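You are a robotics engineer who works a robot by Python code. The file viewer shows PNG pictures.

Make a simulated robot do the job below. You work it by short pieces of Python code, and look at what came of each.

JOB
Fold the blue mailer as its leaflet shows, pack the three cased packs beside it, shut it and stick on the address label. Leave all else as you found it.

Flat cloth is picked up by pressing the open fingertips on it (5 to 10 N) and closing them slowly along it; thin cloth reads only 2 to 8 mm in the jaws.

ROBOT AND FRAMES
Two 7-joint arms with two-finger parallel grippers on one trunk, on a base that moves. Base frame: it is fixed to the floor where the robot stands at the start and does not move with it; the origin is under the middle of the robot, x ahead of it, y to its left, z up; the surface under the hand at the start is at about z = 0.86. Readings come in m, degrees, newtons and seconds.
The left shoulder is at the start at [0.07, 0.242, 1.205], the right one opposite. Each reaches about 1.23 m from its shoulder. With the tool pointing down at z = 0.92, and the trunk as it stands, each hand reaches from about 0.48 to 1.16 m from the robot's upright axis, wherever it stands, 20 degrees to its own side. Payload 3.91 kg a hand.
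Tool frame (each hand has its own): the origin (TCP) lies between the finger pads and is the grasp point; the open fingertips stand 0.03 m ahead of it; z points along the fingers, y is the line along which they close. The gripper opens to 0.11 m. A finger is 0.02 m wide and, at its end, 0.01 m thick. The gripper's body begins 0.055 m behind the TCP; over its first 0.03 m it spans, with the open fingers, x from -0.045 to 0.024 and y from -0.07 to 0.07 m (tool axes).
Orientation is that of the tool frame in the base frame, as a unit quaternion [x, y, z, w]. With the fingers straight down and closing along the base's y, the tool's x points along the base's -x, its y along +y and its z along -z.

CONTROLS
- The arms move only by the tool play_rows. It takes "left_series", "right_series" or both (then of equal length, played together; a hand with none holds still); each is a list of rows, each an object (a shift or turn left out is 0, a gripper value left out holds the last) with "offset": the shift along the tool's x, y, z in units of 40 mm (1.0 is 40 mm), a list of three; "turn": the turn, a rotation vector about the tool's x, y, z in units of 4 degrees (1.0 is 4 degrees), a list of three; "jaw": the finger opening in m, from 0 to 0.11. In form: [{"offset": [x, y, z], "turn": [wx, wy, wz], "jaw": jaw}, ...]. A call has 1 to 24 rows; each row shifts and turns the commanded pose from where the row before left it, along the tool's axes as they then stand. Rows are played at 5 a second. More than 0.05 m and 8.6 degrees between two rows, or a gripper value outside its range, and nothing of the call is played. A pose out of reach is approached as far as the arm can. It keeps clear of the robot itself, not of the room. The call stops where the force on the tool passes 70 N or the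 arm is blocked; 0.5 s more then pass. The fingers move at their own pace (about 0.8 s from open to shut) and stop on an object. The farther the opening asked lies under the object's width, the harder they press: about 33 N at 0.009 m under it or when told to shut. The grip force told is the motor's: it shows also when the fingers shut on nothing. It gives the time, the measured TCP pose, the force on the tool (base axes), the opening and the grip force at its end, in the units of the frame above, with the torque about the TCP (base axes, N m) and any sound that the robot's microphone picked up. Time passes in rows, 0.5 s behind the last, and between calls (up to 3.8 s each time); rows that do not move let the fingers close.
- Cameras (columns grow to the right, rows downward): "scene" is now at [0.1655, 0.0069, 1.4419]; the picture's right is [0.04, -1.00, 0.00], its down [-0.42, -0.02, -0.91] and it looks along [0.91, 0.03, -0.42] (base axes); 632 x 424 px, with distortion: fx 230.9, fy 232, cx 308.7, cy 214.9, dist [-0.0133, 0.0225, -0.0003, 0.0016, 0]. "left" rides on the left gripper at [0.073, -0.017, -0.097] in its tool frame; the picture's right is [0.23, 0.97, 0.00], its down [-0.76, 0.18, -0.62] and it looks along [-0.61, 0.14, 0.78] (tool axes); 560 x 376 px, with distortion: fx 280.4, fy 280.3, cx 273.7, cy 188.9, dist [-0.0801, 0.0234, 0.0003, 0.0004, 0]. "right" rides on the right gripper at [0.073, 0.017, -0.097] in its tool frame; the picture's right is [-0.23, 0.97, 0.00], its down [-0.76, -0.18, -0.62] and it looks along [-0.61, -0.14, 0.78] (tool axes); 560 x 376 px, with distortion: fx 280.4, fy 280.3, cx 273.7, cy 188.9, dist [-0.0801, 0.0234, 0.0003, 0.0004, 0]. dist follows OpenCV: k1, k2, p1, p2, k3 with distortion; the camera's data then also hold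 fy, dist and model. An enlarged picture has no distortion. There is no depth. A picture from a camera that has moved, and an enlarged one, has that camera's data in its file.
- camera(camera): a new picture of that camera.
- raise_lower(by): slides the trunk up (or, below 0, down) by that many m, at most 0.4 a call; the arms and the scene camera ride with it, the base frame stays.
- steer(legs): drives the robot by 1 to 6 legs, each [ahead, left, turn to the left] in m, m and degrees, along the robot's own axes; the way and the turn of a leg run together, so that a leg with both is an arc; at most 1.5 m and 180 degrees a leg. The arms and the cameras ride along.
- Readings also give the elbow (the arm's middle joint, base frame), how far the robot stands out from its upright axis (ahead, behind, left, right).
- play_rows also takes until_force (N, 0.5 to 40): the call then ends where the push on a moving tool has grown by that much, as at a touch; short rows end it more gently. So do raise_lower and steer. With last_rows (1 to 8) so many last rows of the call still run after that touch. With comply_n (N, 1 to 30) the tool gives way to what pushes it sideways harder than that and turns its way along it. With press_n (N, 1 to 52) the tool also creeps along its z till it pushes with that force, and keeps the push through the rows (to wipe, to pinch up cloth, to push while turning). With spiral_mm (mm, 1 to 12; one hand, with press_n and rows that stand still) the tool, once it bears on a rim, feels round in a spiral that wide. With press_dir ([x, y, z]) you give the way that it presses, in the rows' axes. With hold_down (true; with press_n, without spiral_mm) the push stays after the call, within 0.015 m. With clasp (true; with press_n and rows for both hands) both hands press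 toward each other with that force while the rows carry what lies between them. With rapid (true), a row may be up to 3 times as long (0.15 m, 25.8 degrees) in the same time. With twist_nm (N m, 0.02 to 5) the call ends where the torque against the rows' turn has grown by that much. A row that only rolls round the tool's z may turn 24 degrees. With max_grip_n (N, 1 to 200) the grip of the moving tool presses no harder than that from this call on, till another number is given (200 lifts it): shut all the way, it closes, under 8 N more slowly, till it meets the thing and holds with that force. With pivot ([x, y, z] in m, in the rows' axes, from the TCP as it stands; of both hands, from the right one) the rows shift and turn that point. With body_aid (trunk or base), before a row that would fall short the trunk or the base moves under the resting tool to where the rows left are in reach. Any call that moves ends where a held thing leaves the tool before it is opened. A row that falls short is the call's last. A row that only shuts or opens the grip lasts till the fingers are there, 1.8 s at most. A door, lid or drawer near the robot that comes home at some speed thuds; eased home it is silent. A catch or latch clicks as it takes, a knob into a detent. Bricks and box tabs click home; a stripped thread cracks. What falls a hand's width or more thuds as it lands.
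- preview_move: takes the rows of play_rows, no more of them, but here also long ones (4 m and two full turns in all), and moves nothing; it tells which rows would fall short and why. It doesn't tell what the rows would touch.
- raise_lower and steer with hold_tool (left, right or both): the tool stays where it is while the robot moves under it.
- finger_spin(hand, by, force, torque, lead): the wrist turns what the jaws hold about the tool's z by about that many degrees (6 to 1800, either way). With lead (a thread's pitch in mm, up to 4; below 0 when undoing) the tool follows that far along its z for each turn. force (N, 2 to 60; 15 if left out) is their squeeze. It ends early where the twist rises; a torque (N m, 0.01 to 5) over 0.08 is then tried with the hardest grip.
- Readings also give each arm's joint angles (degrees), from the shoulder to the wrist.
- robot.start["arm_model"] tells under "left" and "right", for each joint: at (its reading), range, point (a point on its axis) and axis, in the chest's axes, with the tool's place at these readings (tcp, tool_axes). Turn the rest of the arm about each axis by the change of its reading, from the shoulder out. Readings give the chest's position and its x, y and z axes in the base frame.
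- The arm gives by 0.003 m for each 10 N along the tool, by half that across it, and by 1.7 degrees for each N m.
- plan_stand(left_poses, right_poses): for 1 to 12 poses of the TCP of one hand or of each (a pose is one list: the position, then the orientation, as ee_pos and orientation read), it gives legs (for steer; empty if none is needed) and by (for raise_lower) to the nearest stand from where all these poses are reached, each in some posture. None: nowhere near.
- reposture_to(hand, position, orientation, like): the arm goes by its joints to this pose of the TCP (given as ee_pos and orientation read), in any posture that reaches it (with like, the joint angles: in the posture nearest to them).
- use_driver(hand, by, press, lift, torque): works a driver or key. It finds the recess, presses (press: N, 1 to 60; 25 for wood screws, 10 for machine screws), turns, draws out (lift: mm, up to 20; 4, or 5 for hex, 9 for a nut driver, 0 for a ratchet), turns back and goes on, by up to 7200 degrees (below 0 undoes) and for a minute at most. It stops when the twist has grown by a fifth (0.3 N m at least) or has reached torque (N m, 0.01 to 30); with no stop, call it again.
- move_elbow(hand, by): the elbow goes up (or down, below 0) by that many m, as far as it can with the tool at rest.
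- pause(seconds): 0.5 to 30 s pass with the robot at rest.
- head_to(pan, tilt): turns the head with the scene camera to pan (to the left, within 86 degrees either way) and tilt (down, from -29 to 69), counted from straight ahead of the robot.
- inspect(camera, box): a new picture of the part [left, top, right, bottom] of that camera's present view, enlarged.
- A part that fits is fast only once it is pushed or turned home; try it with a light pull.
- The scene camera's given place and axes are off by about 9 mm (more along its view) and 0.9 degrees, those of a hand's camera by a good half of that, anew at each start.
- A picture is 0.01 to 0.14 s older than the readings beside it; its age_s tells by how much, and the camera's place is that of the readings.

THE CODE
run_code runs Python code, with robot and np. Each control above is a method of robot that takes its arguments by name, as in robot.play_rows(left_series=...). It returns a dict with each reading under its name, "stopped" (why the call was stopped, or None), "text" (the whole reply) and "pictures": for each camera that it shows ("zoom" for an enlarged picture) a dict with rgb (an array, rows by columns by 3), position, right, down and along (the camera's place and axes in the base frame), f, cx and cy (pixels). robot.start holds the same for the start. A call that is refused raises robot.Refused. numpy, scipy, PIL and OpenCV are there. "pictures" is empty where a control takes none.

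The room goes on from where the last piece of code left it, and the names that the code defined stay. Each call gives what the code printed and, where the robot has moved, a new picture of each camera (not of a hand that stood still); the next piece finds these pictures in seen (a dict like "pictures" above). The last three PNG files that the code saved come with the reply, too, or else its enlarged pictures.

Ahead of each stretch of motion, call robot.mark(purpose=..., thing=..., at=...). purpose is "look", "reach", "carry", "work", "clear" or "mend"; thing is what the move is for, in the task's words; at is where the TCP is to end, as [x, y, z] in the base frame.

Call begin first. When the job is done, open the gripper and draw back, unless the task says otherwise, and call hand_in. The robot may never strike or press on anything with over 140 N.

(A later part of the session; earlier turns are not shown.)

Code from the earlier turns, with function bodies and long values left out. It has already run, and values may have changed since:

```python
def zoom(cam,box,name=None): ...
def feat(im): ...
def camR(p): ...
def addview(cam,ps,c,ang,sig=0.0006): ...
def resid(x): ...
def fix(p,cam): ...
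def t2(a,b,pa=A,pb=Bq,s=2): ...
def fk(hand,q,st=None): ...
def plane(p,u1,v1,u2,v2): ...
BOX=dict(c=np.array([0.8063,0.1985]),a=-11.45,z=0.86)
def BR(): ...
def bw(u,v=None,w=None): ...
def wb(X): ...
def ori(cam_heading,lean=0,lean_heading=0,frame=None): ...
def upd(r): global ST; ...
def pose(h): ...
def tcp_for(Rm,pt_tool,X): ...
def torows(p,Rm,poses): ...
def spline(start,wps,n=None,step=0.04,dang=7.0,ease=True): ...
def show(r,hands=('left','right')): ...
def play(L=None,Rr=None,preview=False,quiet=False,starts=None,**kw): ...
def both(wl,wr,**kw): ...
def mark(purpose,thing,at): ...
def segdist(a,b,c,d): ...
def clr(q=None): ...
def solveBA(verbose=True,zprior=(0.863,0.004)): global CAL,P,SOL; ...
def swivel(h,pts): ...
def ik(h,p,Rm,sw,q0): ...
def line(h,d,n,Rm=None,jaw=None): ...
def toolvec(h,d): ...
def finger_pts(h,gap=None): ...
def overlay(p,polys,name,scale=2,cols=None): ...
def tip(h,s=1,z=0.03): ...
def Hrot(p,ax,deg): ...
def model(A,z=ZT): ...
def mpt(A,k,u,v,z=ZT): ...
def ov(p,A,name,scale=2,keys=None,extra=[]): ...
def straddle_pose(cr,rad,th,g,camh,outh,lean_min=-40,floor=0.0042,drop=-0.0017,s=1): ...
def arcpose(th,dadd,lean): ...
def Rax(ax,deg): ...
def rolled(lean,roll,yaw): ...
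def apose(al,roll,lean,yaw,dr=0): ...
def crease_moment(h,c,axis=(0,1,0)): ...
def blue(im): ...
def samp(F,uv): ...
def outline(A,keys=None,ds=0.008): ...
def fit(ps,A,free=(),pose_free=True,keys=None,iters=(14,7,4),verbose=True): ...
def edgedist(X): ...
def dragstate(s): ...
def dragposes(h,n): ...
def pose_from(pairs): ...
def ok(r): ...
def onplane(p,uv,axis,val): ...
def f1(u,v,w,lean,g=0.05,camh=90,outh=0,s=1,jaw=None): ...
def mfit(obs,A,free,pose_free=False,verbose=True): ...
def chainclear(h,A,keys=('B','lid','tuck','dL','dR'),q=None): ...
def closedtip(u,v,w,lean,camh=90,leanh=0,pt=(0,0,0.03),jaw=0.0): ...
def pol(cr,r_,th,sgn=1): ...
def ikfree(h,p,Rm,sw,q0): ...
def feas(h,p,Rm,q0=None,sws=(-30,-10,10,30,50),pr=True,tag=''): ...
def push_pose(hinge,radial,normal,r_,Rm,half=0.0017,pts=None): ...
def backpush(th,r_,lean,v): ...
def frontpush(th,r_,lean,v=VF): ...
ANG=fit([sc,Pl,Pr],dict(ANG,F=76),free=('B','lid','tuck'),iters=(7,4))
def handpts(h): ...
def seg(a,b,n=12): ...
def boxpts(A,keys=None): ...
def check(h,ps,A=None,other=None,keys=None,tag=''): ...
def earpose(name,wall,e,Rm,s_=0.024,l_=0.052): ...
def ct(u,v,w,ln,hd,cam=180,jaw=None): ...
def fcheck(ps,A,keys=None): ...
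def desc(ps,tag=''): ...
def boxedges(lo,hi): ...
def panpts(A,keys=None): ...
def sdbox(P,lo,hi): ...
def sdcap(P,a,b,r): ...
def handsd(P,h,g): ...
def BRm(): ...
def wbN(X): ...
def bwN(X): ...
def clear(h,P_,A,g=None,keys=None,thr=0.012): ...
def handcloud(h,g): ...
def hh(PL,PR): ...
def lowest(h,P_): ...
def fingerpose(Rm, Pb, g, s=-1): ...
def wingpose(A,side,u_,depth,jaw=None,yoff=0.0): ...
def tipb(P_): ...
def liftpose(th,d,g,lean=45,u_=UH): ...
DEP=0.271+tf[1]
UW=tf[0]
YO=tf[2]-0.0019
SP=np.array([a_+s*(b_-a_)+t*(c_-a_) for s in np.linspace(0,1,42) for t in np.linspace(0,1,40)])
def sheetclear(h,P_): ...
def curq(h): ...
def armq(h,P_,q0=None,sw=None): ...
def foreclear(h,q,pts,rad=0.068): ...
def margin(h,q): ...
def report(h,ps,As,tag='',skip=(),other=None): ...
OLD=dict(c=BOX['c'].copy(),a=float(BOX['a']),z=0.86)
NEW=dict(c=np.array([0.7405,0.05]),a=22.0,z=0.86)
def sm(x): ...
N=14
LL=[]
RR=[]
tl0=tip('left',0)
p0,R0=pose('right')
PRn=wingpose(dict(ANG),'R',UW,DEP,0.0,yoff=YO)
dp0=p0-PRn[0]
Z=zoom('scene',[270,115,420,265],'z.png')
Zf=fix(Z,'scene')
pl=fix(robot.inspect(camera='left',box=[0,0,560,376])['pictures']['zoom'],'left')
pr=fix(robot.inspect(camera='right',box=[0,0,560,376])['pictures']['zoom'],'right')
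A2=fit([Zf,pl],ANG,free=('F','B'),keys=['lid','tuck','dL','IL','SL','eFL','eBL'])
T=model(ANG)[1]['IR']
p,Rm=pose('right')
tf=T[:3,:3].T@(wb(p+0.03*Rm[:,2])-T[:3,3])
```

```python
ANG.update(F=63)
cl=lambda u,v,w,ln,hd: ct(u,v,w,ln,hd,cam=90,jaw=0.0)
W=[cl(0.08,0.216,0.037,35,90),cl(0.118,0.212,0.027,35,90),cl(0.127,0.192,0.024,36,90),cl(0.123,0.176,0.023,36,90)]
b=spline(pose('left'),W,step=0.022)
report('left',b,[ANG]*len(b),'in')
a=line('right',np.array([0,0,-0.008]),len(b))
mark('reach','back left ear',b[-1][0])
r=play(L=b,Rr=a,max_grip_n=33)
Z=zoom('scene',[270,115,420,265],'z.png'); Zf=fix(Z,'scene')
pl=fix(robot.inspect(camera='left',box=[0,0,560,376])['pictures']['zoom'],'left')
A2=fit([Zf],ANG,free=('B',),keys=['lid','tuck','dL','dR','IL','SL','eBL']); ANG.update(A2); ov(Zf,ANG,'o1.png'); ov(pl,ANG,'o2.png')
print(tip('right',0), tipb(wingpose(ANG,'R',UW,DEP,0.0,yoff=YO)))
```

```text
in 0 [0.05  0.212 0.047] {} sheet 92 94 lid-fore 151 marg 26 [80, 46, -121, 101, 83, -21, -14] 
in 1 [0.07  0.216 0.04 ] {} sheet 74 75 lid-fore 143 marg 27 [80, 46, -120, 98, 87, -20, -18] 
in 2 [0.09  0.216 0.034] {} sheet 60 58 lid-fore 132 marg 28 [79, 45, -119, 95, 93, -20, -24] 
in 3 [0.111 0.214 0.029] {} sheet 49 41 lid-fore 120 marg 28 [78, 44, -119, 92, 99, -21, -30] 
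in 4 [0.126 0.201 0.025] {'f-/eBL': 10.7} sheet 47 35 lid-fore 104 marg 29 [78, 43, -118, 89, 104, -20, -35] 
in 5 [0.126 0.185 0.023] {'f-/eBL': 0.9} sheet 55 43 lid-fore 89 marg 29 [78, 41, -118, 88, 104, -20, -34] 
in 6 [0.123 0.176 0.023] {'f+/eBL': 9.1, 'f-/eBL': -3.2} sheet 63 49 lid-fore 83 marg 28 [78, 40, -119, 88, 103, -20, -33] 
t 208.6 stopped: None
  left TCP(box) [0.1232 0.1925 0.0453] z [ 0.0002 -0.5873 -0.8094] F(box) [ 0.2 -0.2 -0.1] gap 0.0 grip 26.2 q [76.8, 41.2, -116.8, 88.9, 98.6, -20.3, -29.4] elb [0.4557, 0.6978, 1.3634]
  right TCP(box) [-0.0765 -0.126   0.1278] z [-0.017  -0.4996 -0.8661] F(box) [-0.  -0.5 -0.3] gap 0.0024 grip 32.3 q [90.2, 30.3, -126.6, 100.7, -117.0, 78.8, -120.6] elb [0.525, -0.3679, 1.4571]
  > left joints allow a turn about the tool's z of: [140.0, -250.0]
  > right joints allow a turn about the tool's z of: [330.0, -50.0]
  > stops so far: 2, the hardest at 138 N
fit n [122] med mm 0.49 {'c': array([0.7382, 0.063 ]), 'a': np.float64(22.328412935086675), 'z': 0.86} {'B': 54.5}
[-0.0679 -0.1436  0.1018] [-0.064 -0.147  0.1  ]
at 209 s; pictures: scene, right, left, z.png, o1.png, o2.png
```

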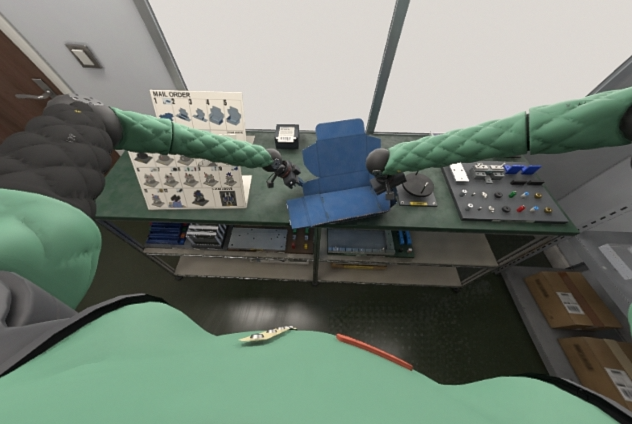

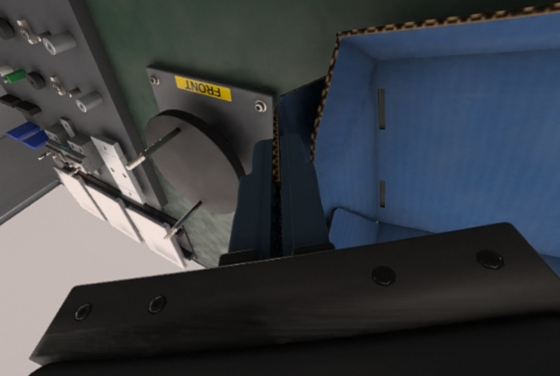

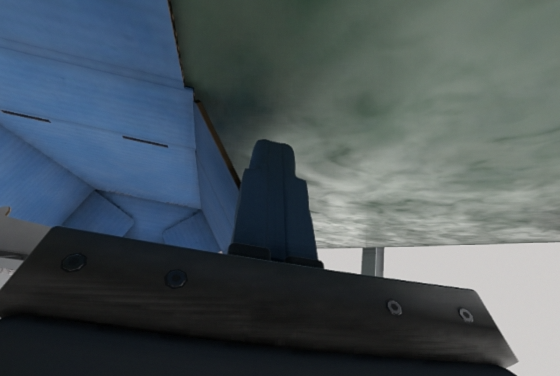

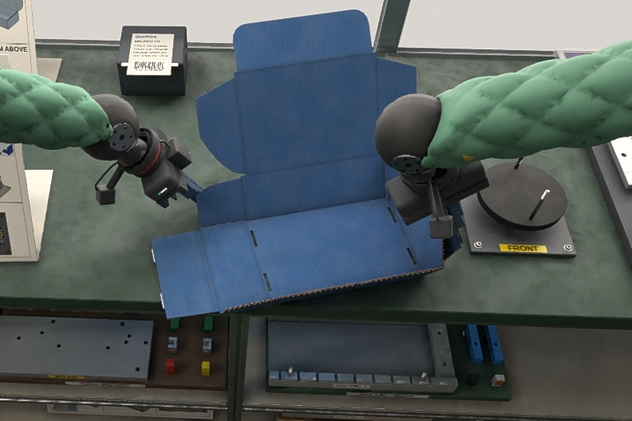

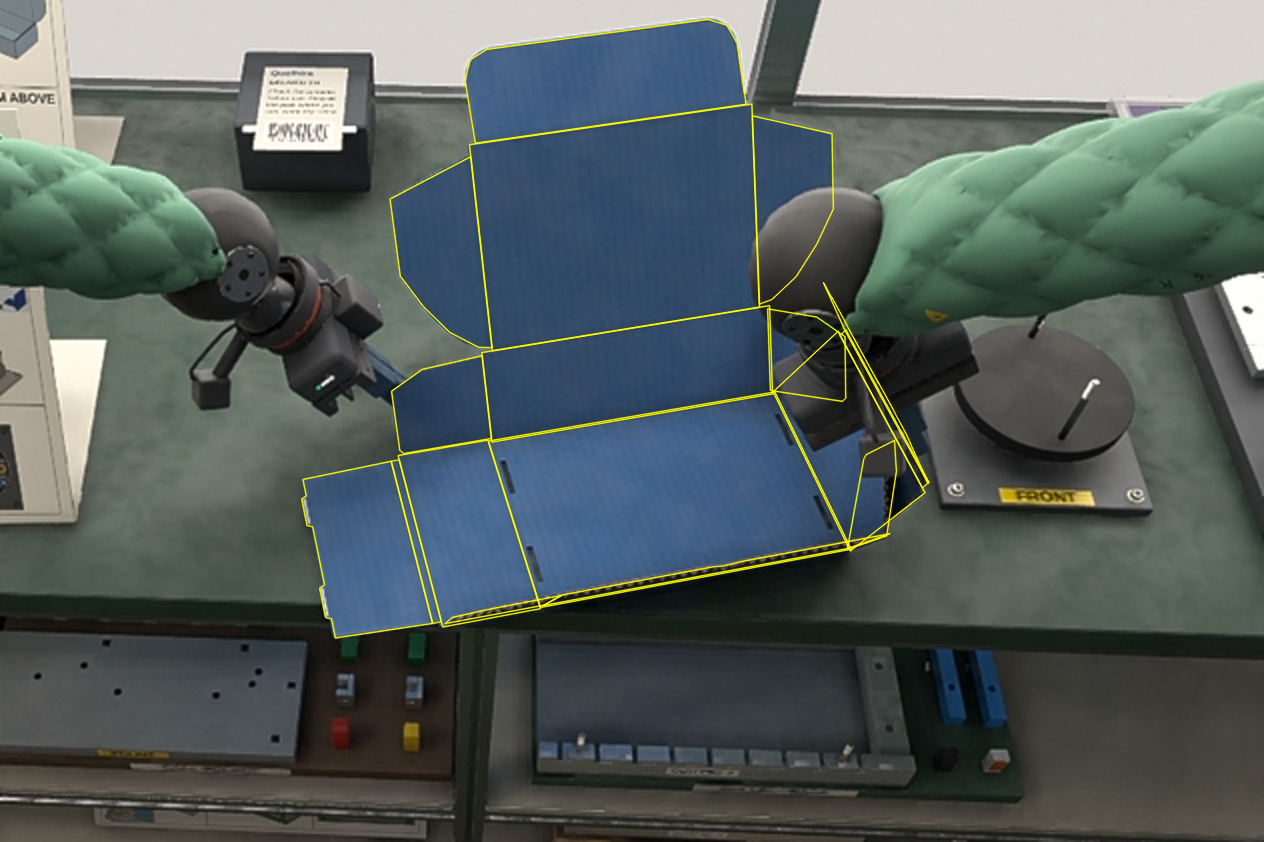

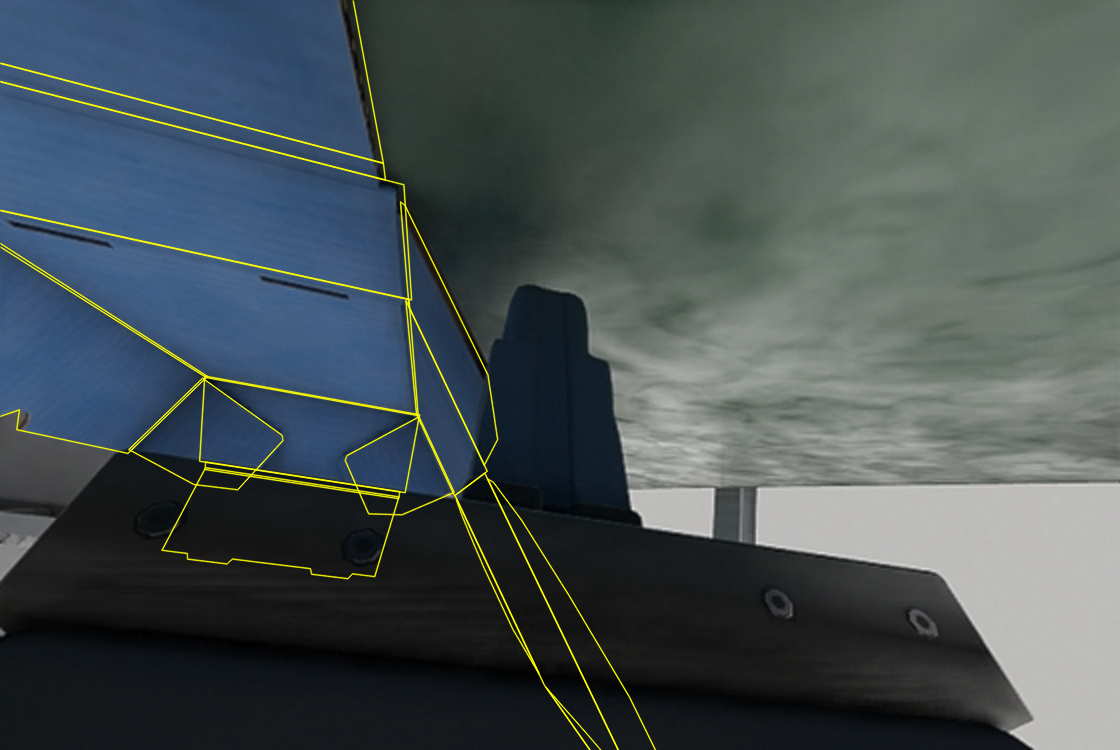

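```python
EBL=[];As=[]
for Bw,e,ln,hd in [(68,10,40,91),(77,32,41,99),(79,55,39,111),(77,72,36,121),(74,87,34,128),(71,105,33,134),(70,123,33,135)]:
    EBL.append(earpose('eBL',Bw,e,ori(90,ln,hd),0.026,0.055)); As.append(dict(ANG,B=Bw,eBL=e))
report('left',EBL,As,'B',skip=('eBL',),other=pose('right'))
print([clear('left',P_,dict(A,B=89),keys=['dL','lid']) for P_,A in zip(EBL,As)])
b=spline(pose('left'),EBL,step=0.014)
print(len(b))
mark('work','back left ear (fold in)',b[-1][0])
r=play(L=b,until_force=6)
Z=zoom('scene',[270,115,420,265],'z.png'); Zf=fix(Z,'scene')
pl=fix(robot.inspect(camera='left',box=[0,0,560,376])['pictures']['zoom'],'left')
A2=fit([Zf],dict(ANG,B=62),free=('B',),keys=['lid','tuck','dL','dR','IL','SL']); ANG.update(A2,eBL=122); ov(Zf,ANG,'o1.png'); ov(pl,ANG,'o2.png')
```

```text
B 0 [0.094 0.178 0.024] {} sheet 69 58 lid-fore 91 marg 30 [75, 42, -117, 91, 102, -16, -35] 238
B 1 [0.07  0.172 0.031] {} sheet 103 92 lid-fore 92 marg 28 [76, 43, -119, 97, 62, -13, 3] 225
B 2 [0.052 0.158 0.034] {} sheet 137 137 lid-fore 94 marg 26 [78, 41, -121, 101, 30, -23, 34] 204
B 3 [0.046 0.145 0.036] {} sheet 165 165 lid-fore 100 marg 25 [79, 38, -122, 103, 27, -32, 38] 181
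B 4 [0.042 0.132 0.04 ] {} sheet 189 183 lid-fore 112 marg 24 [80, 35, -123, 103, 29, -38, 39] 156
B 5 [0.035 0.114 0.045] {} sheet 215 199 lid-fore 129 marg 24 [81, 32, -123, 103, 30, -43, 39] 125
B 6 [0.042 0.098 0.043] {} sheet 225 199 lid-fore 125 marg 24 [81, 30, -123, 101, 31, -44, 39] 110
[{}, {}, {'body/dL': np.float64(2.2)}, {'body/dL': np.float64(8.6)}, {}, {}, {}]
13
t 210.2 stopped: stopped in row 3 (left hand): the force on the tool changed by as much as was asked; the commanded pose now lies on the row's line, as far along as the tool got
  left TCP(box) [0.1057 0.1978 0.0483] z [ 0.0175 -0.6238 -0.7814] F(box) [0.9 0.6 1.7] gap 0.0 grip 25.0 q [75.8, 42.8, -116.1, 91.5, 97.2, -17.9, -29.3] elb [0.4403, 0.705, 1.3598]
  right TCP(box) [-0.0679 -0.129   0.1278] z [ 0.0053 -0.5045 -0.8634] F(box) [ 0.3 -1.5  1.3] gap 0.0024 grip 32.8 q [90.3, 30.2, -126.9, 100.8, -117.4, 78.8, -121.0] elb [0.5229, -0.3666, 1.4561]
  > left joints allow a turn about the tool's z of: [140.0, -250.0]
  > stops so far: 2, the hardest at 138 N
  > stopped in row 3 (left hand): the force on the tool changed by as much as was asked; the commanded pose now lies on the row's line, as far along as the tool got
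fit n [107] med mm 0.28 {'c': array([0.734 , 0.0609]), 'a': np.float64(23.155624666557276), 'z': 0.86} {'B': 59.6}
at 210 s; pictures: scene, left, z.png, o1.png, o2.png
```

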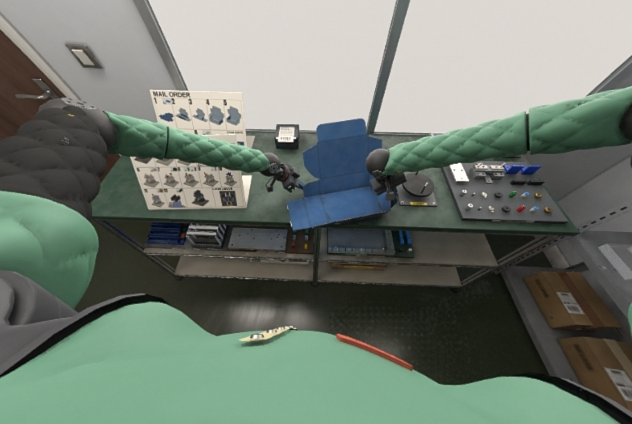

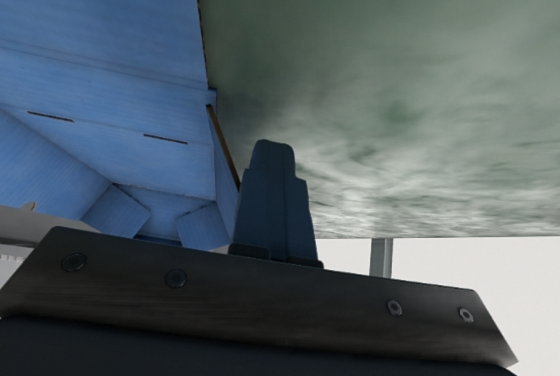

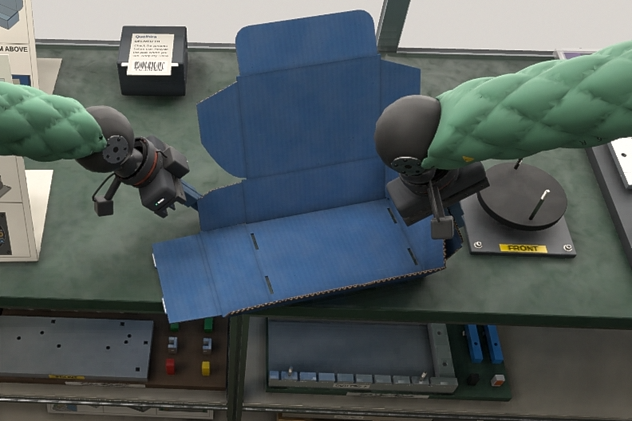

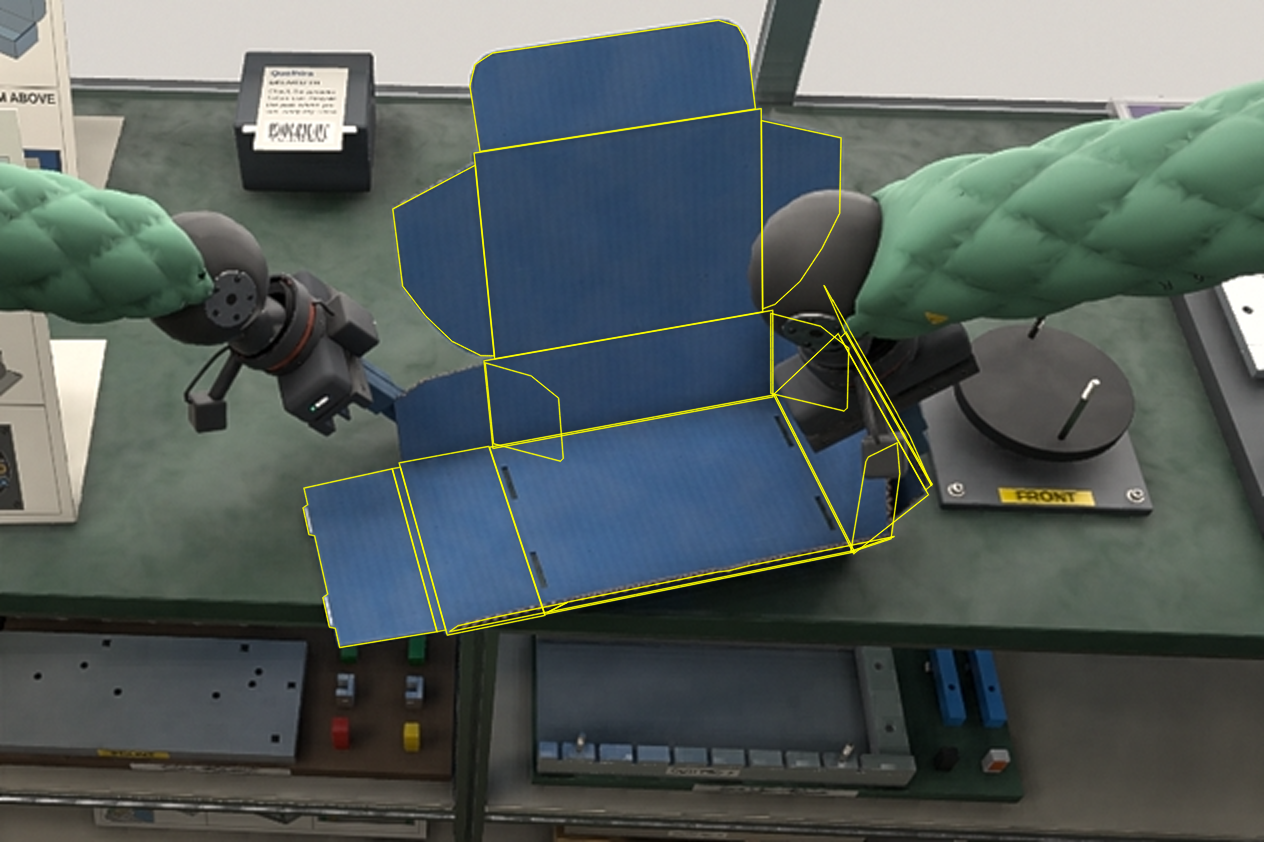

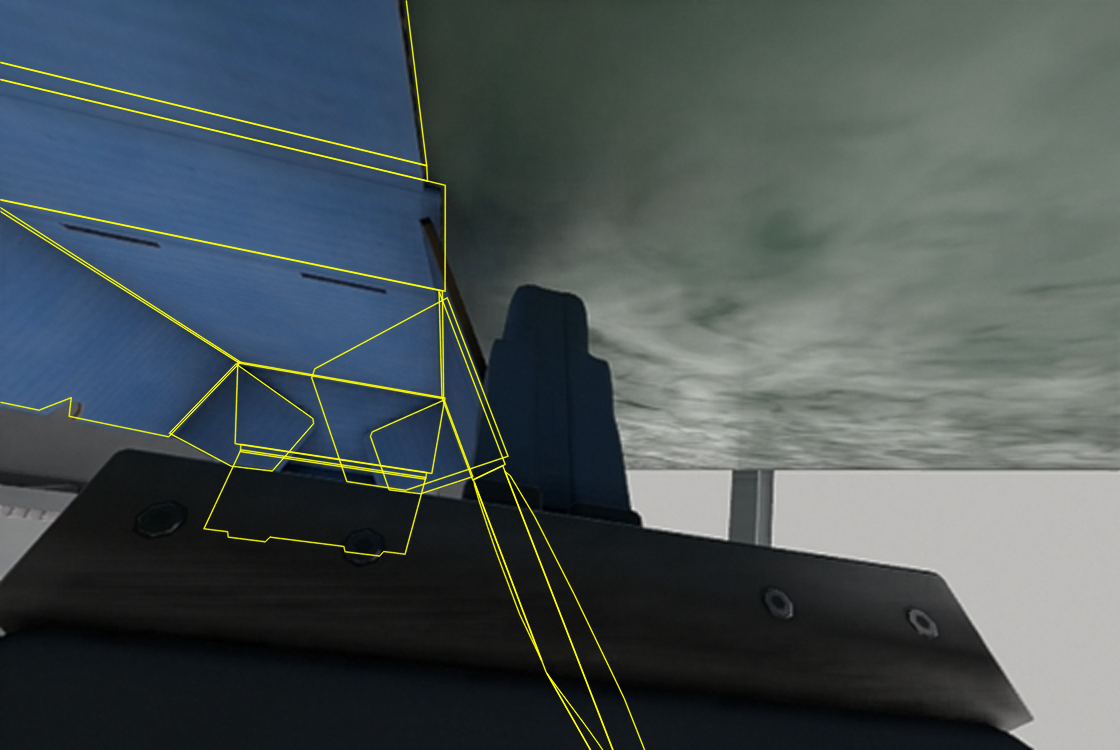

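```python
ANG.update(eBL=10)
print(clear('left',pose('left'),ANG), sheetclear('left',pose('left')), foreclear('left',curq('left'),SP), tip('left',0))
EBL=[];As=[]
for Bw,e,ln,hd in [(70,16,39,90),(77,34,39,99),(79,55,39,111),(77,72,36,121),(74,87,34,128),(71,105,33,134),(70,123,33,135)]:
    EBL.append(earpose('eBL',Bw,e,ori(90,ln,hd),0.028,0.054)); As.append(dict(ANG,B=Bw,eBL=e))
print([tipb(P_).tolist() for P_ in EBL])
b=spline(pose('left'),EBL,step=0.012)
r=play(L=b,until_force=10)
Z=zoom('scene',[270,115,420,265],'z.png'); Zf=fix(Z,'scene')
pl=fix(robot.inspect(camera='left',box=[0,0,560,376])['pictures']['zoom'],'left')
A2=fit([Zf],dict(ANG,B=62),free=('B',),keys=['lid','tuck','dL','dR','IL','SL']); ANG.update(A2,eBL=122); ov(Zf,ANG,'o1.png'); ov(pl,ANG,'o2.png')
```

```text
{'f-/eBL': np.float64(0.9)} 66 60 [0.1134 0.1778 0.0249]
[[0.089, 0.176, 0.029], [0.069, 0.17, 0.033], [0.054, 0.157, 0.036], [0.047, 0.144, 0.038], [0.043, 0.132, 0.042], [0.037, 0.114, 0.046], [0.044, 0.098, 0.045]]
t 212.8 stopped: stopped in row 5 (left hand): the force on the tool changed by as much as was asked; the commanded pose now lies on the row's line, as far along as the tool got
  left TCP(box) [0.074  0.1927 0.0547] z [ 0.0629 -0.6296 -0.7743] F(box) [1.  0.8 1.2] gap 0.0 grip 25.6 q [77.2, 43.4, -118.8, 97.9, 68.4, -15.4, -1.5] elb [0.4386, 0.709, 1.3649]
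  right TCP(box) [-0.0665 -0.1283  0.1277] z [ 0.0024 -0.5145 -0.8575] F(box) [-0.8 -0.6  1.1] gap 0.0024 grip 32.9 q [90.4, 30.2, -127.1, 101.1, -117.9, 79.1, -120.7] elb [0.5229, -0.3666, 1.4561]
  > left joints allow a turn about the tool's z of: [310.0, -200.0]
  > stops so far: 2, the hardest at 138 N
  > stopped in row 5 (left hand): the force on the tool changed by as much as was asked; the commanded pose now lies on the row's line, as far along as the tool got
fit n [41] med mm 1.09 {'c': array([0.7462, 0.0642]), 'a': np.float64(26.571790285183983), 'z': 0.86} {'B': 63.9}
at 213 s; pictures: scene, left, z.png, o1.png, o2.png
```

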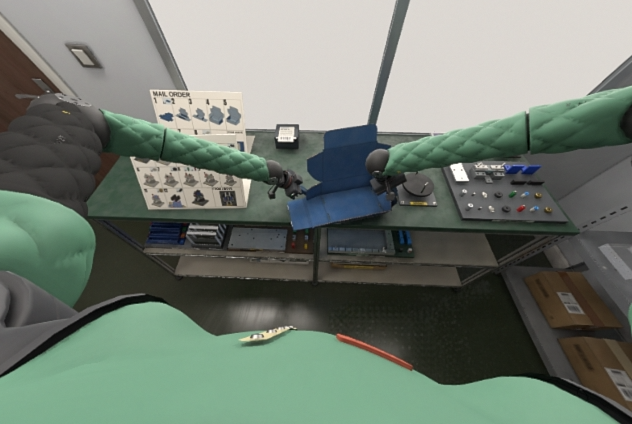

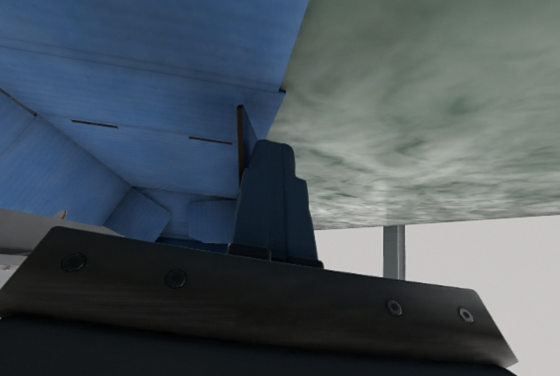

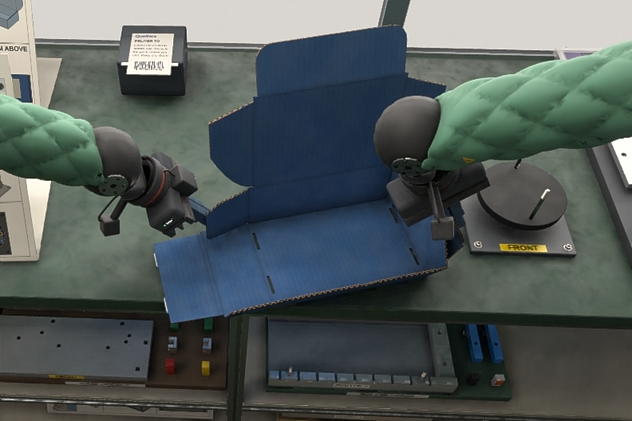

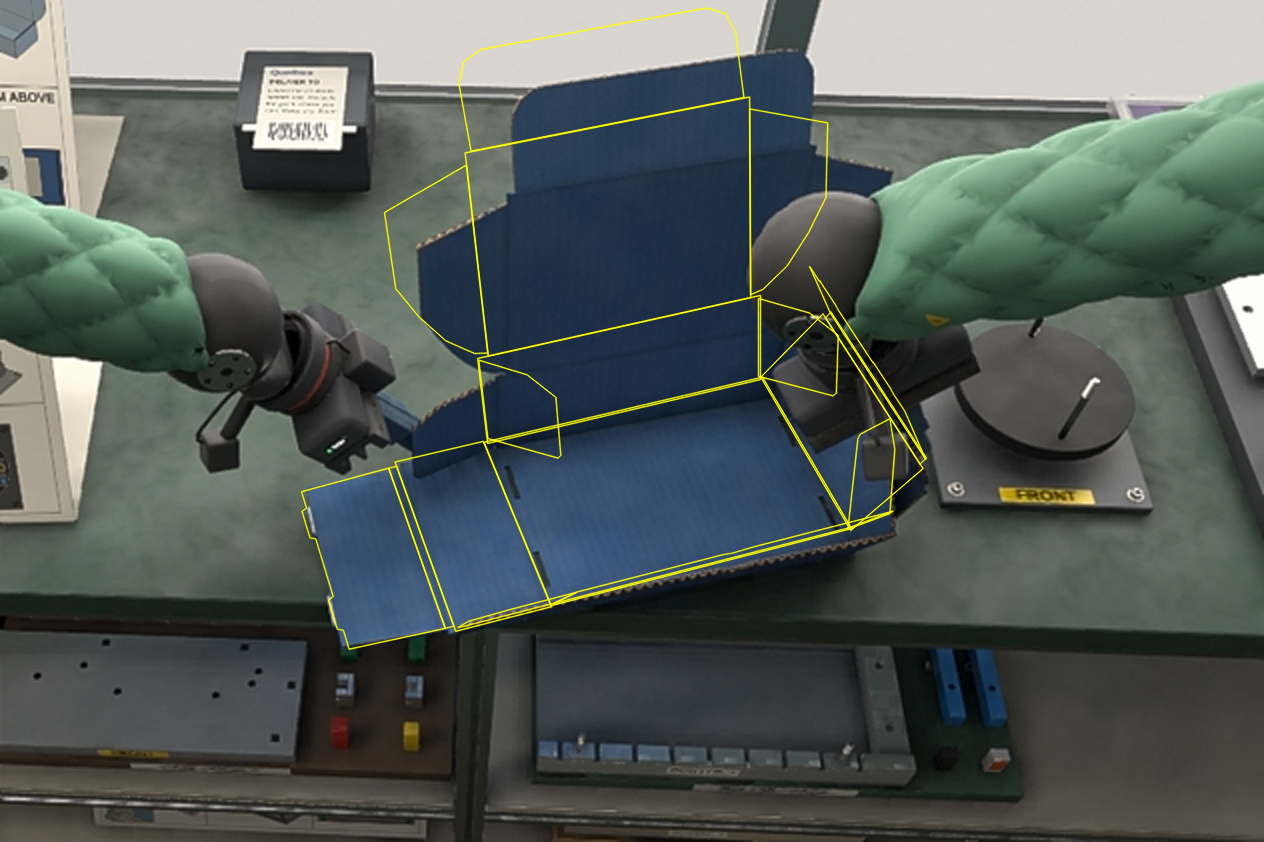

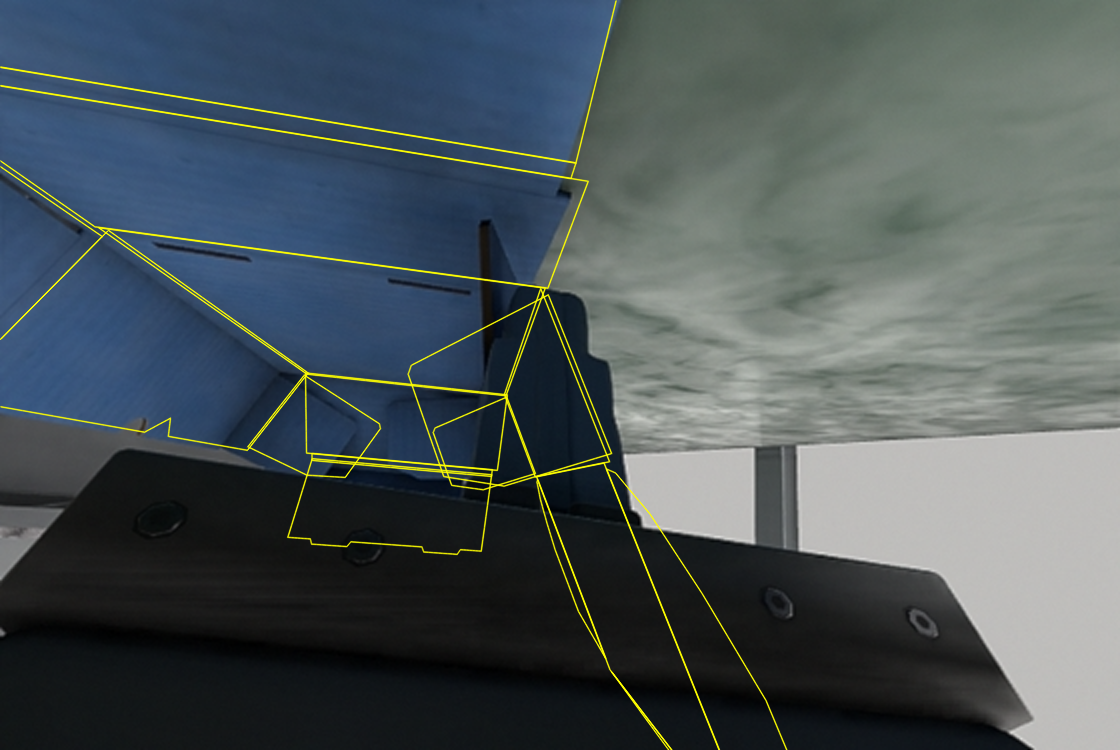

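```python
BOX.update(c=np.array([0.734,0.0605]),a=23.2)
A2=fit([Zf],dict(ANG,B=84,eBL=27),free=('B',),keys=['lid','tuck','dL','dR','IL','SL']); ANG.update(A2)
print(mfit([(pl,'eBL',0.086,0.192,486/2,222/2)],ANG,('eBL',)))
ov(Zf,ANG,'o1.png'); ov(pl,ANG,'o2.png')
print(clear('left',pose('left'),ANG), clear('right',pose('right'),ANG), sheetclear('left',pose('left')), foreclear('left',curq('left'),SP), tip('left',0))
print(r['text'])
```

```text
fit n [101] med mm 0.33 {'c': array([0.7332, 0.0581]), 'a': np.float64(22.971040822365527), 'z': 0.86} {'B': 81.8}
{'eBL': 17.4} [0.7332 0.0581] 22.97 res mm [-0.2 -3. ]
{'B': 81.8, 'lid': -0.3, 'tuck': -15.9, 'F': 63, 'eBR': 64, 'eFR': 66, 'SR': 57, 'tR': 4, 'IR': 59, 'eBL': 17.4}
{'f-/eBL': np.float64(5.3)} {'f+/IR': np.float64(0.9), 'f-/IR': np.float64(-4.8)} 101 98 [0.0772 0.1764 0.0315]
t: 212.8
left_ee_pos: [0.7263, 0.2672, 0.9147]
left_orientation: [0.522, 0.784, -0.155, 0.298]
left_contact_force: [0.6, 1.1, 1.2]
left_moment: [0.0, 0.05, 0.02]
left_finger_gap: 0.0
left_grasp_force: 25.6
left_joint angles: [77.2, 43.4, -118.8, 97.9, 68.4, -15.4, -1.5]
left_elbow: [0.4386, 0.709, 1.3649]
right_ee_pos: [0.7233, -0.0832, 0.9877]
right_orientation: [-0.189, 0.945, -0.261, 0.056]
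right_contact_force: [-0.5, -0.9, 1.1]
right_moment: [-0.16, 0.22, 0.08]
right_finger_gap: 0.0024
right_grasp_force: 32.9
right_joint angles: [90.4, 30.2, -127.1, 101.1, -117.9, 79.1, -120.7]
right_elbow: [0.5229, -0.3666, 1.4561]
left joints allow a turn about the tool's z of: [310.0, -200.0]
trunk travel left (down, up): [-0.921, 0.019]
robot x, y, heading: [-0.0281, 0.1186, 0.2]
stands out: [0.798, 0.27, 0.689, 0.584]
chest position: [-0.0149, 0.1197, 1.475]
chest axes: [[0.9999, 0.0031, -0.0106], [-0.0031, 1.0, -0.0006], [0.0106, 0.0006, 0.9999]]
head pan, tilt: [10.1, 55.1]
stops so far: 2, the hardest at 138 N
stopped in row 5 (left hand): the force on the tool changed by as much as was asked; the commanded pose now lies on the row's line, as far along as the tool got
at 213 s; pictures: o1.png, o2.png
```

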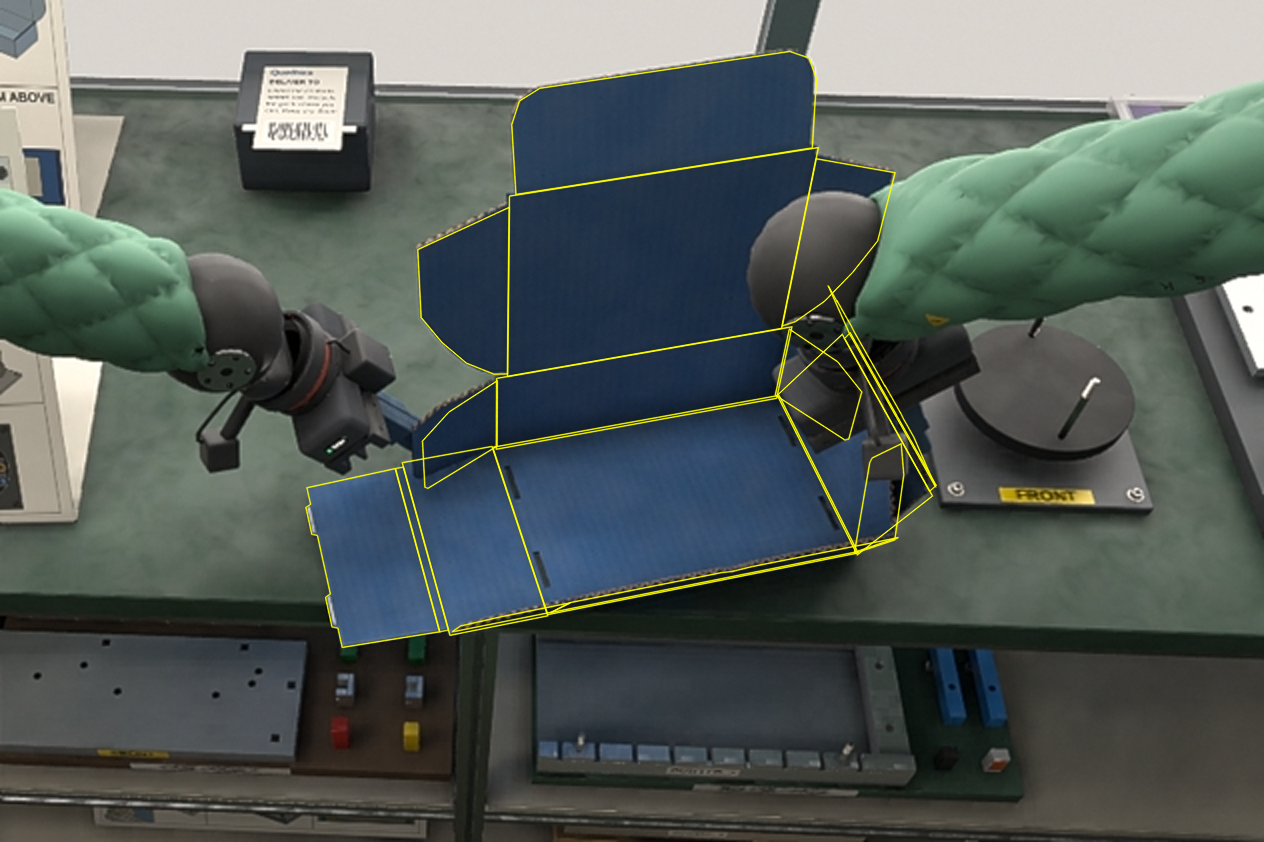

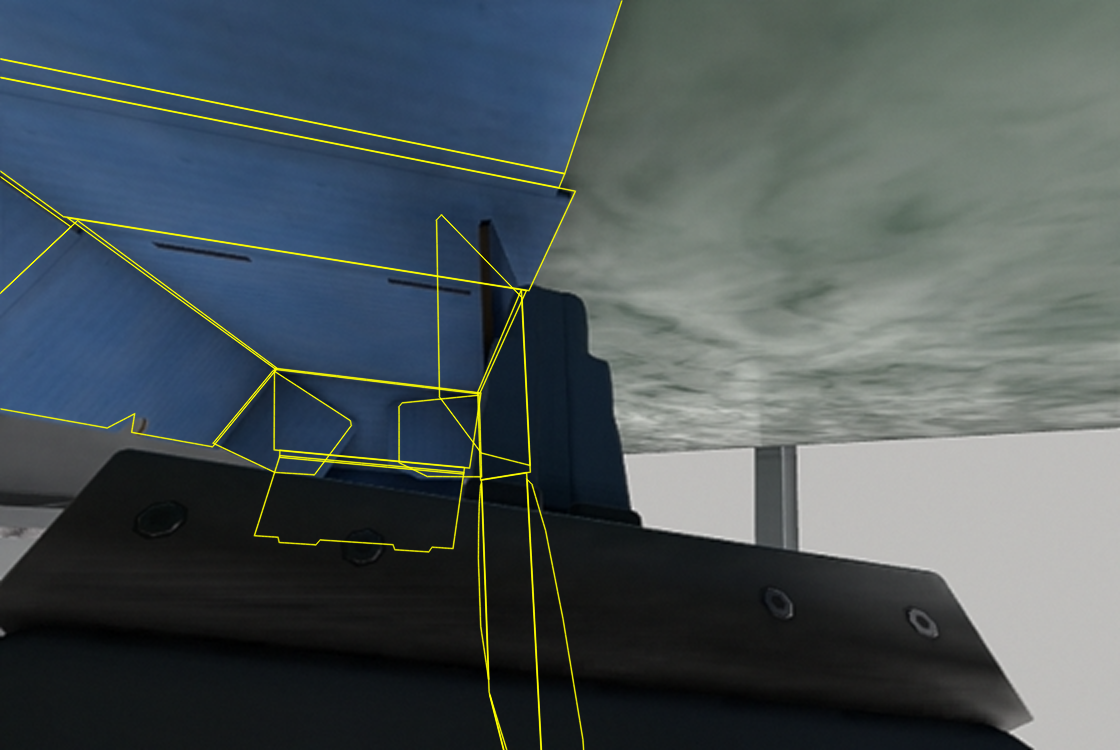

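```python
EBL=[];As=[]
for Bw,e,ln,hd in [(82,34,40,105),(81,55,39,116),(78,72,36,124),(75,87,34,130),(72,105,33,134),(70,123,33,135)]:
    EBL.append(earpose('eBL',Bw,e,ori(90,ln,hd),0.028,0.054)); As.append(dict(ANG,B=Bw,eBL=e))
print([tipb(P_).tolist() for P_ in EBL],[clear('left',P_,dict(A,B=89),keys=['dL','lid']) for P_,A in zip(EBL,As)])
b=spline(pose('left'),EBL,step=0.012)
r=play(L=b,until_force=18)
Z=zoom('scene',[270,115,420,265],'z.png'); Zf=fix(Z,'scene')
pl=fix(robot.inspect(camera='left',box=[0,0,560,376])['pictures']['zoom'],'left')
ov(Zf,dict(ANG,B=62,eBL=122),'o1.png'); ov(pl,dict(ANG,B=62,eBL=122),'o2.png')
```

```text
[[0.066, 0.17, 0.032], [0.052, 0.158, 0.035], [0.047, 0.144, 0.038], [0.042, 0.132, 0.041], [0.036, 0.114, 0.046], [0.044, 0.098, 0.045]] [{}, {'body/dL': np.float64(1.4)}, {'body/dL': np.float64(10.5)}, {}, {}, {}]
t 218.3 stopped: None
  left TCP(box) [0.0323 0.1094 0.0685] z [ 0.379  -0.3889 -0.8397] F(box) [-0.  -0.5  1.4] gap 0.0 grip 25.6 q [65.7, 35.6, -102.1, 103.0, 30.5, -53.0, 23.2] elb [0.4566, 0.6457, 1.2786]
  right TCP(box) [-0.0642 -0.1266  0.1281] z [ 0.0037 -0.511  -0.8596] F(box) [-1.4 -0.6  2.1] gap 0.0024 grip 32.9 q [90.3, 30.1, -127.0, 101.0, -117.8, 79.1, -120.6] elb [0.5239, -0.3672, 1.4578]
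  > left joints allow a turn about the tool's z of: [240.0, -230.0]
  > stops so far: 2, the hardest at 138 N
at 218 s; pictures: scene, left, z.png, o1.png, o2.png
```

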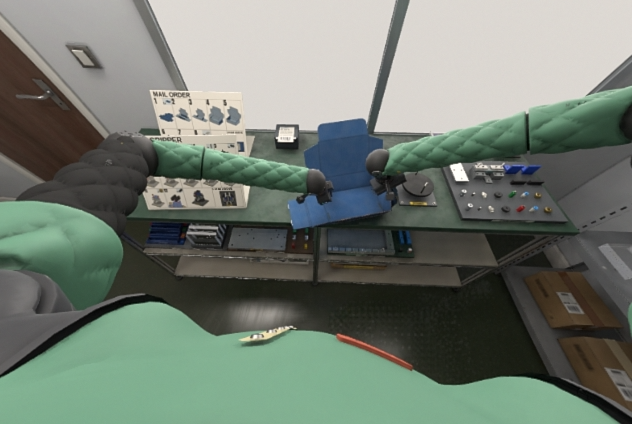

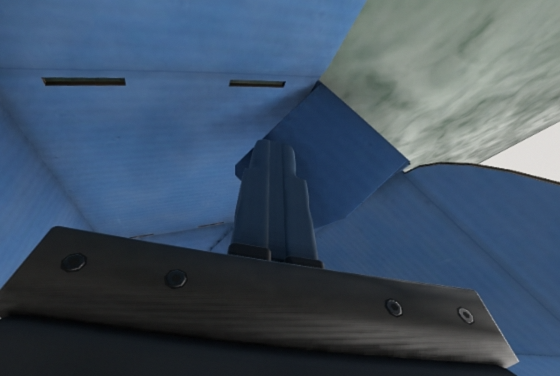

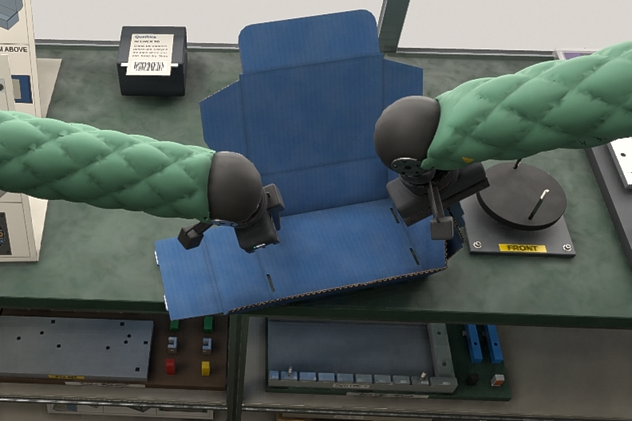

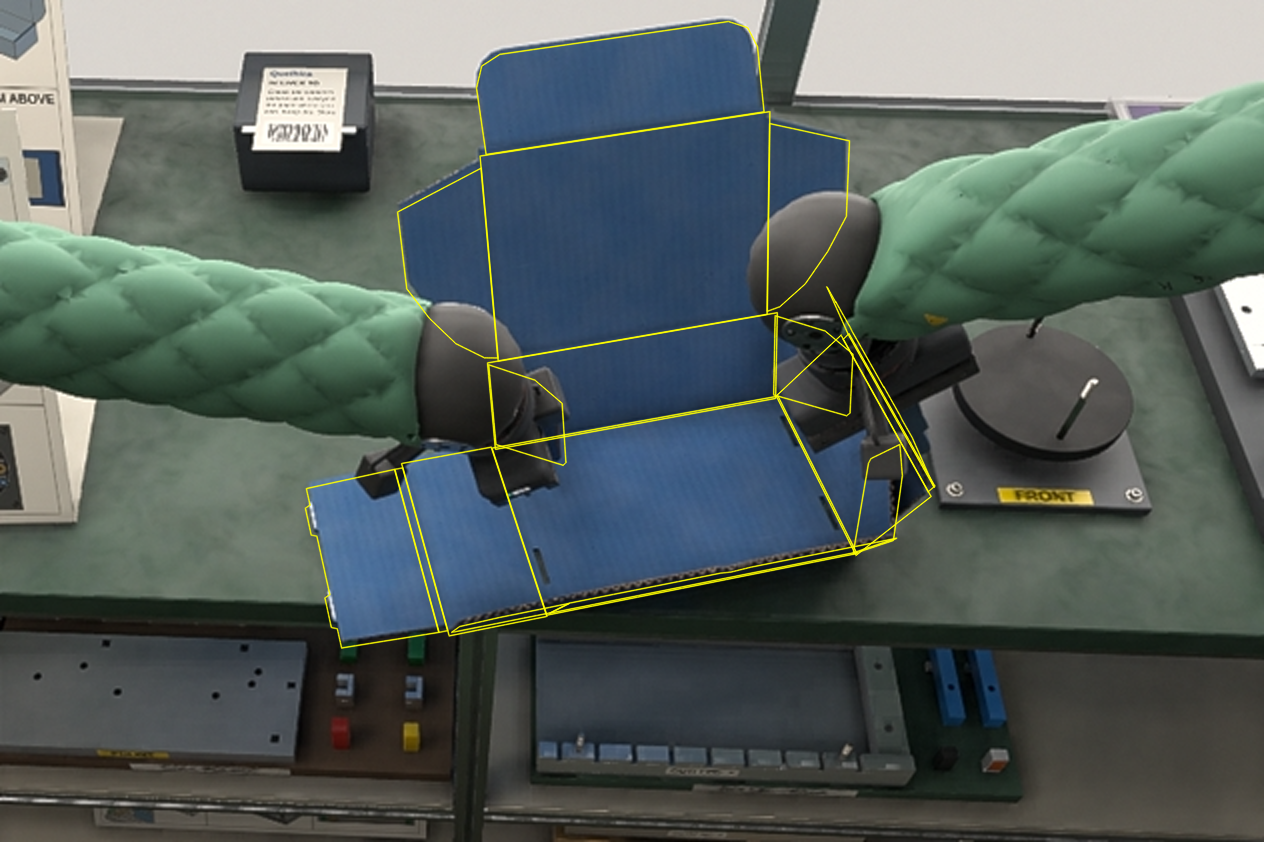

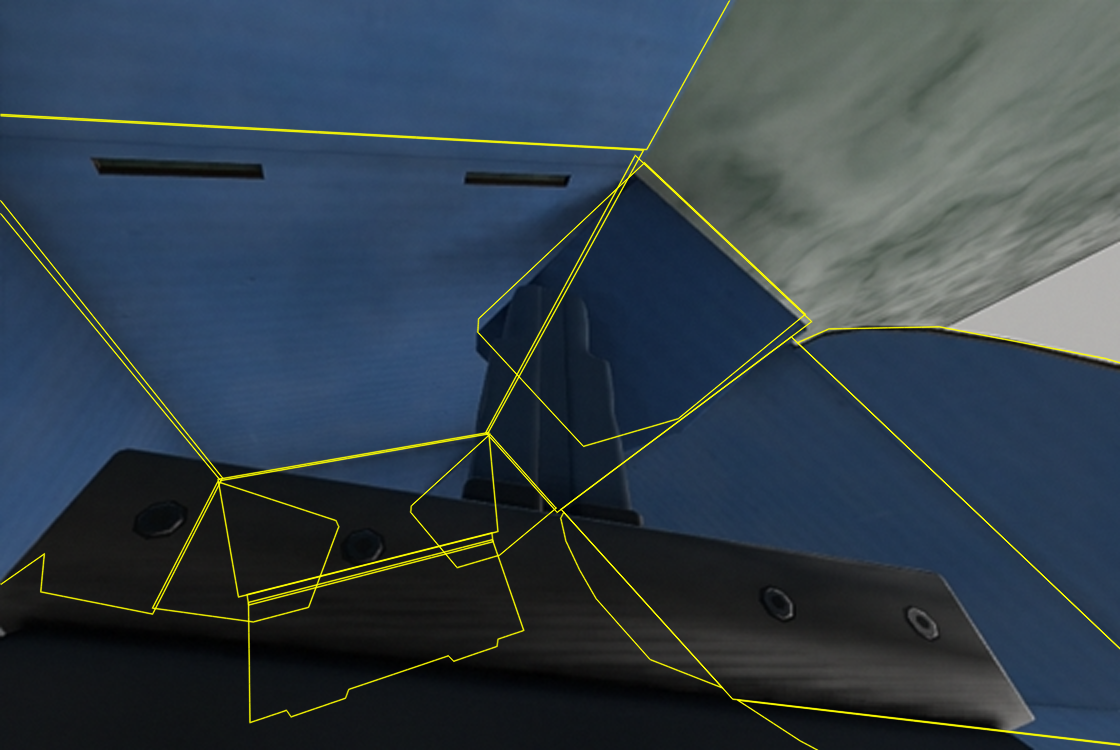

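```python
A2=fit([Zf],dict(ANG,B=60),free=('B',),keys=['lid','tuck','dL','dR','IL']); ANG.update(A2,eBL=62)
EFL=[];As=[]
for Fw,e,ln,hd in [(63,-10,38,140),(74,10,35,138),(82,28,33,132),(85,52,31,122),(83,75,30,112),(78,95,30,103),(73,110,30,97),(70,123,30,93)]:
    EFL.append(earpose('eFL',Fw,e,ori(90,ln,hd),0.028,0.054)); As.append(dict(ANG,F=Fw,eFL=e))
report('left',EFL,As,'F',skip=('eFL',),other=pose('right'))
W=[cl(0.028,0.15,0.055,33,135),cl(-0.03,0.168,0.088,34,137),cl(-0.1,0.172,0.088,36,140),cl(-0.132,0.166,0.05,38,140),EFL[0]]
b=spline(pose('left'),W,step=0.03)
report('left',b,[ANG]*len(b),'go')
b2=spline(b[-1][:2],EFL[1:],step=0.014)
pv=play(L=b+b2,preview=True) if len(b+b2)<=24 else print(len(b),len(b2))
```

```text
fit n [97] med mm 0.22 {'c': array([0.7367, 0.0568]), 'a': np.float64(22.413448650982378), 'z': 0.86} {'B': 58.2}
F 0 [-0.111  0.168  0.017] {} sheet 286 261 lid-fore 311 marg 26 [61, 38, -111, 118, 8, -64, 41] 190
F 1 [-0.089  0.179  0.029] {} sheet 264 255 lid-fore 289 marg 26 [61, 41, -108, 118, 14, -61, 35] 190
F 2 [-0.068  0.174  0.032] {} sheet 245 240 lid-fore 260 marg 28 [61, 42, -105, 116, 20, -56, 31] 182
F 3 [-0.049  0.16   0.033] {} sheet 229 220 lid-fore 225 marg 32 [62, 42, -103, 112, 30, -50, 25] 175
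F 4 [-0.038  0.142  0.035] {} sheet 225 205 lid-fore 197 marg 35 [63, 41, -102, 109, 39, -45, 19] 160
F 5 [-0.027  0.124  0.042] {} sheet 224 192 lid-fore 173 marg 38 [64, 40, -101, 106, 48, -42, 13] 147
F 6 [-0.034  0.11   0.045] {} sheet 235 192 lid-fore 168 marg 39 [65, 39, -101, 105, 53, -41, 10] 135
F 7 [-0.042  0.099  0.046] {} sheet 245 193 lid-fore 167 marg 40 [65, 38, -101, 104, 56, -41, 9] 125
go 0 [0.04  0.12  0.046] {'f+/eBL': 8.8} sheet 216 190 lid-fore 161 marg 41 [65, 37, -101, 103, 31, -52, 22] 
go 1 [0.032 0.147 0.053] {'f+/eBL': -4.7, 'f-/eBL': -1.1} sheet 202 195 lid-fore 176 marg 37 [64, 41, -101, 107, 30, -52, 21] 
go 2 [0.012 0.156 0.066] {} sheet 214 211 lid-fore 202 marg 34 [65, 42, -101, 110, 28, -55, 23] 
go 3 [-0.013  0.163  0.083] {} sheet 234 232 lid-fore 235 marg 29 [65, 43, -102, 115, 26, -58, 26] 
go 4 [-0.039  0.17   0.088] {} sheet 253 250 lid-fore 263 marg 26 [65, 43, -104, 118, 24, -60, 29] 
go 5 [-0.07   0.173  0.088] {} sheet 277 266 lid-fore 293 marg 23 [65, 42, -106, 121, 20, -63, 33] 
go 6 [-0.098  0.172  0.088] {} sheet 299 278 lid-fore 320 marg 21 [66, 41, -108, 123, 17, -66, 36] 
go 7 [-0.121  0.169  0.074] {} sheet 313 281 lid-fore 336 marg 20 [65, 39, -111, 124, 13, -68, 40] 
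go 8 [-0.132  0.166  0.047] {} sheet 313 274 lid-fore 338 marg 22 [63, 38, -112, 122, 9, -68, 42] 
go 9 [-0.122  0.167  0.027] {'f+/eFL': 11.6} sheet 298 268 lid-fore 323 marg 25 [62, 38, -112, 119, 8, -66, 42] 
go 10 [-0.111  0.168  0.017] {'f+/eFL': 7.0} sheet 286 261 lid-fore 311 marg 26 [61, 38, -111, 118, 8, -64, 41] 
preview 23 every row is in reach
at 218 s; pictures: scene
```

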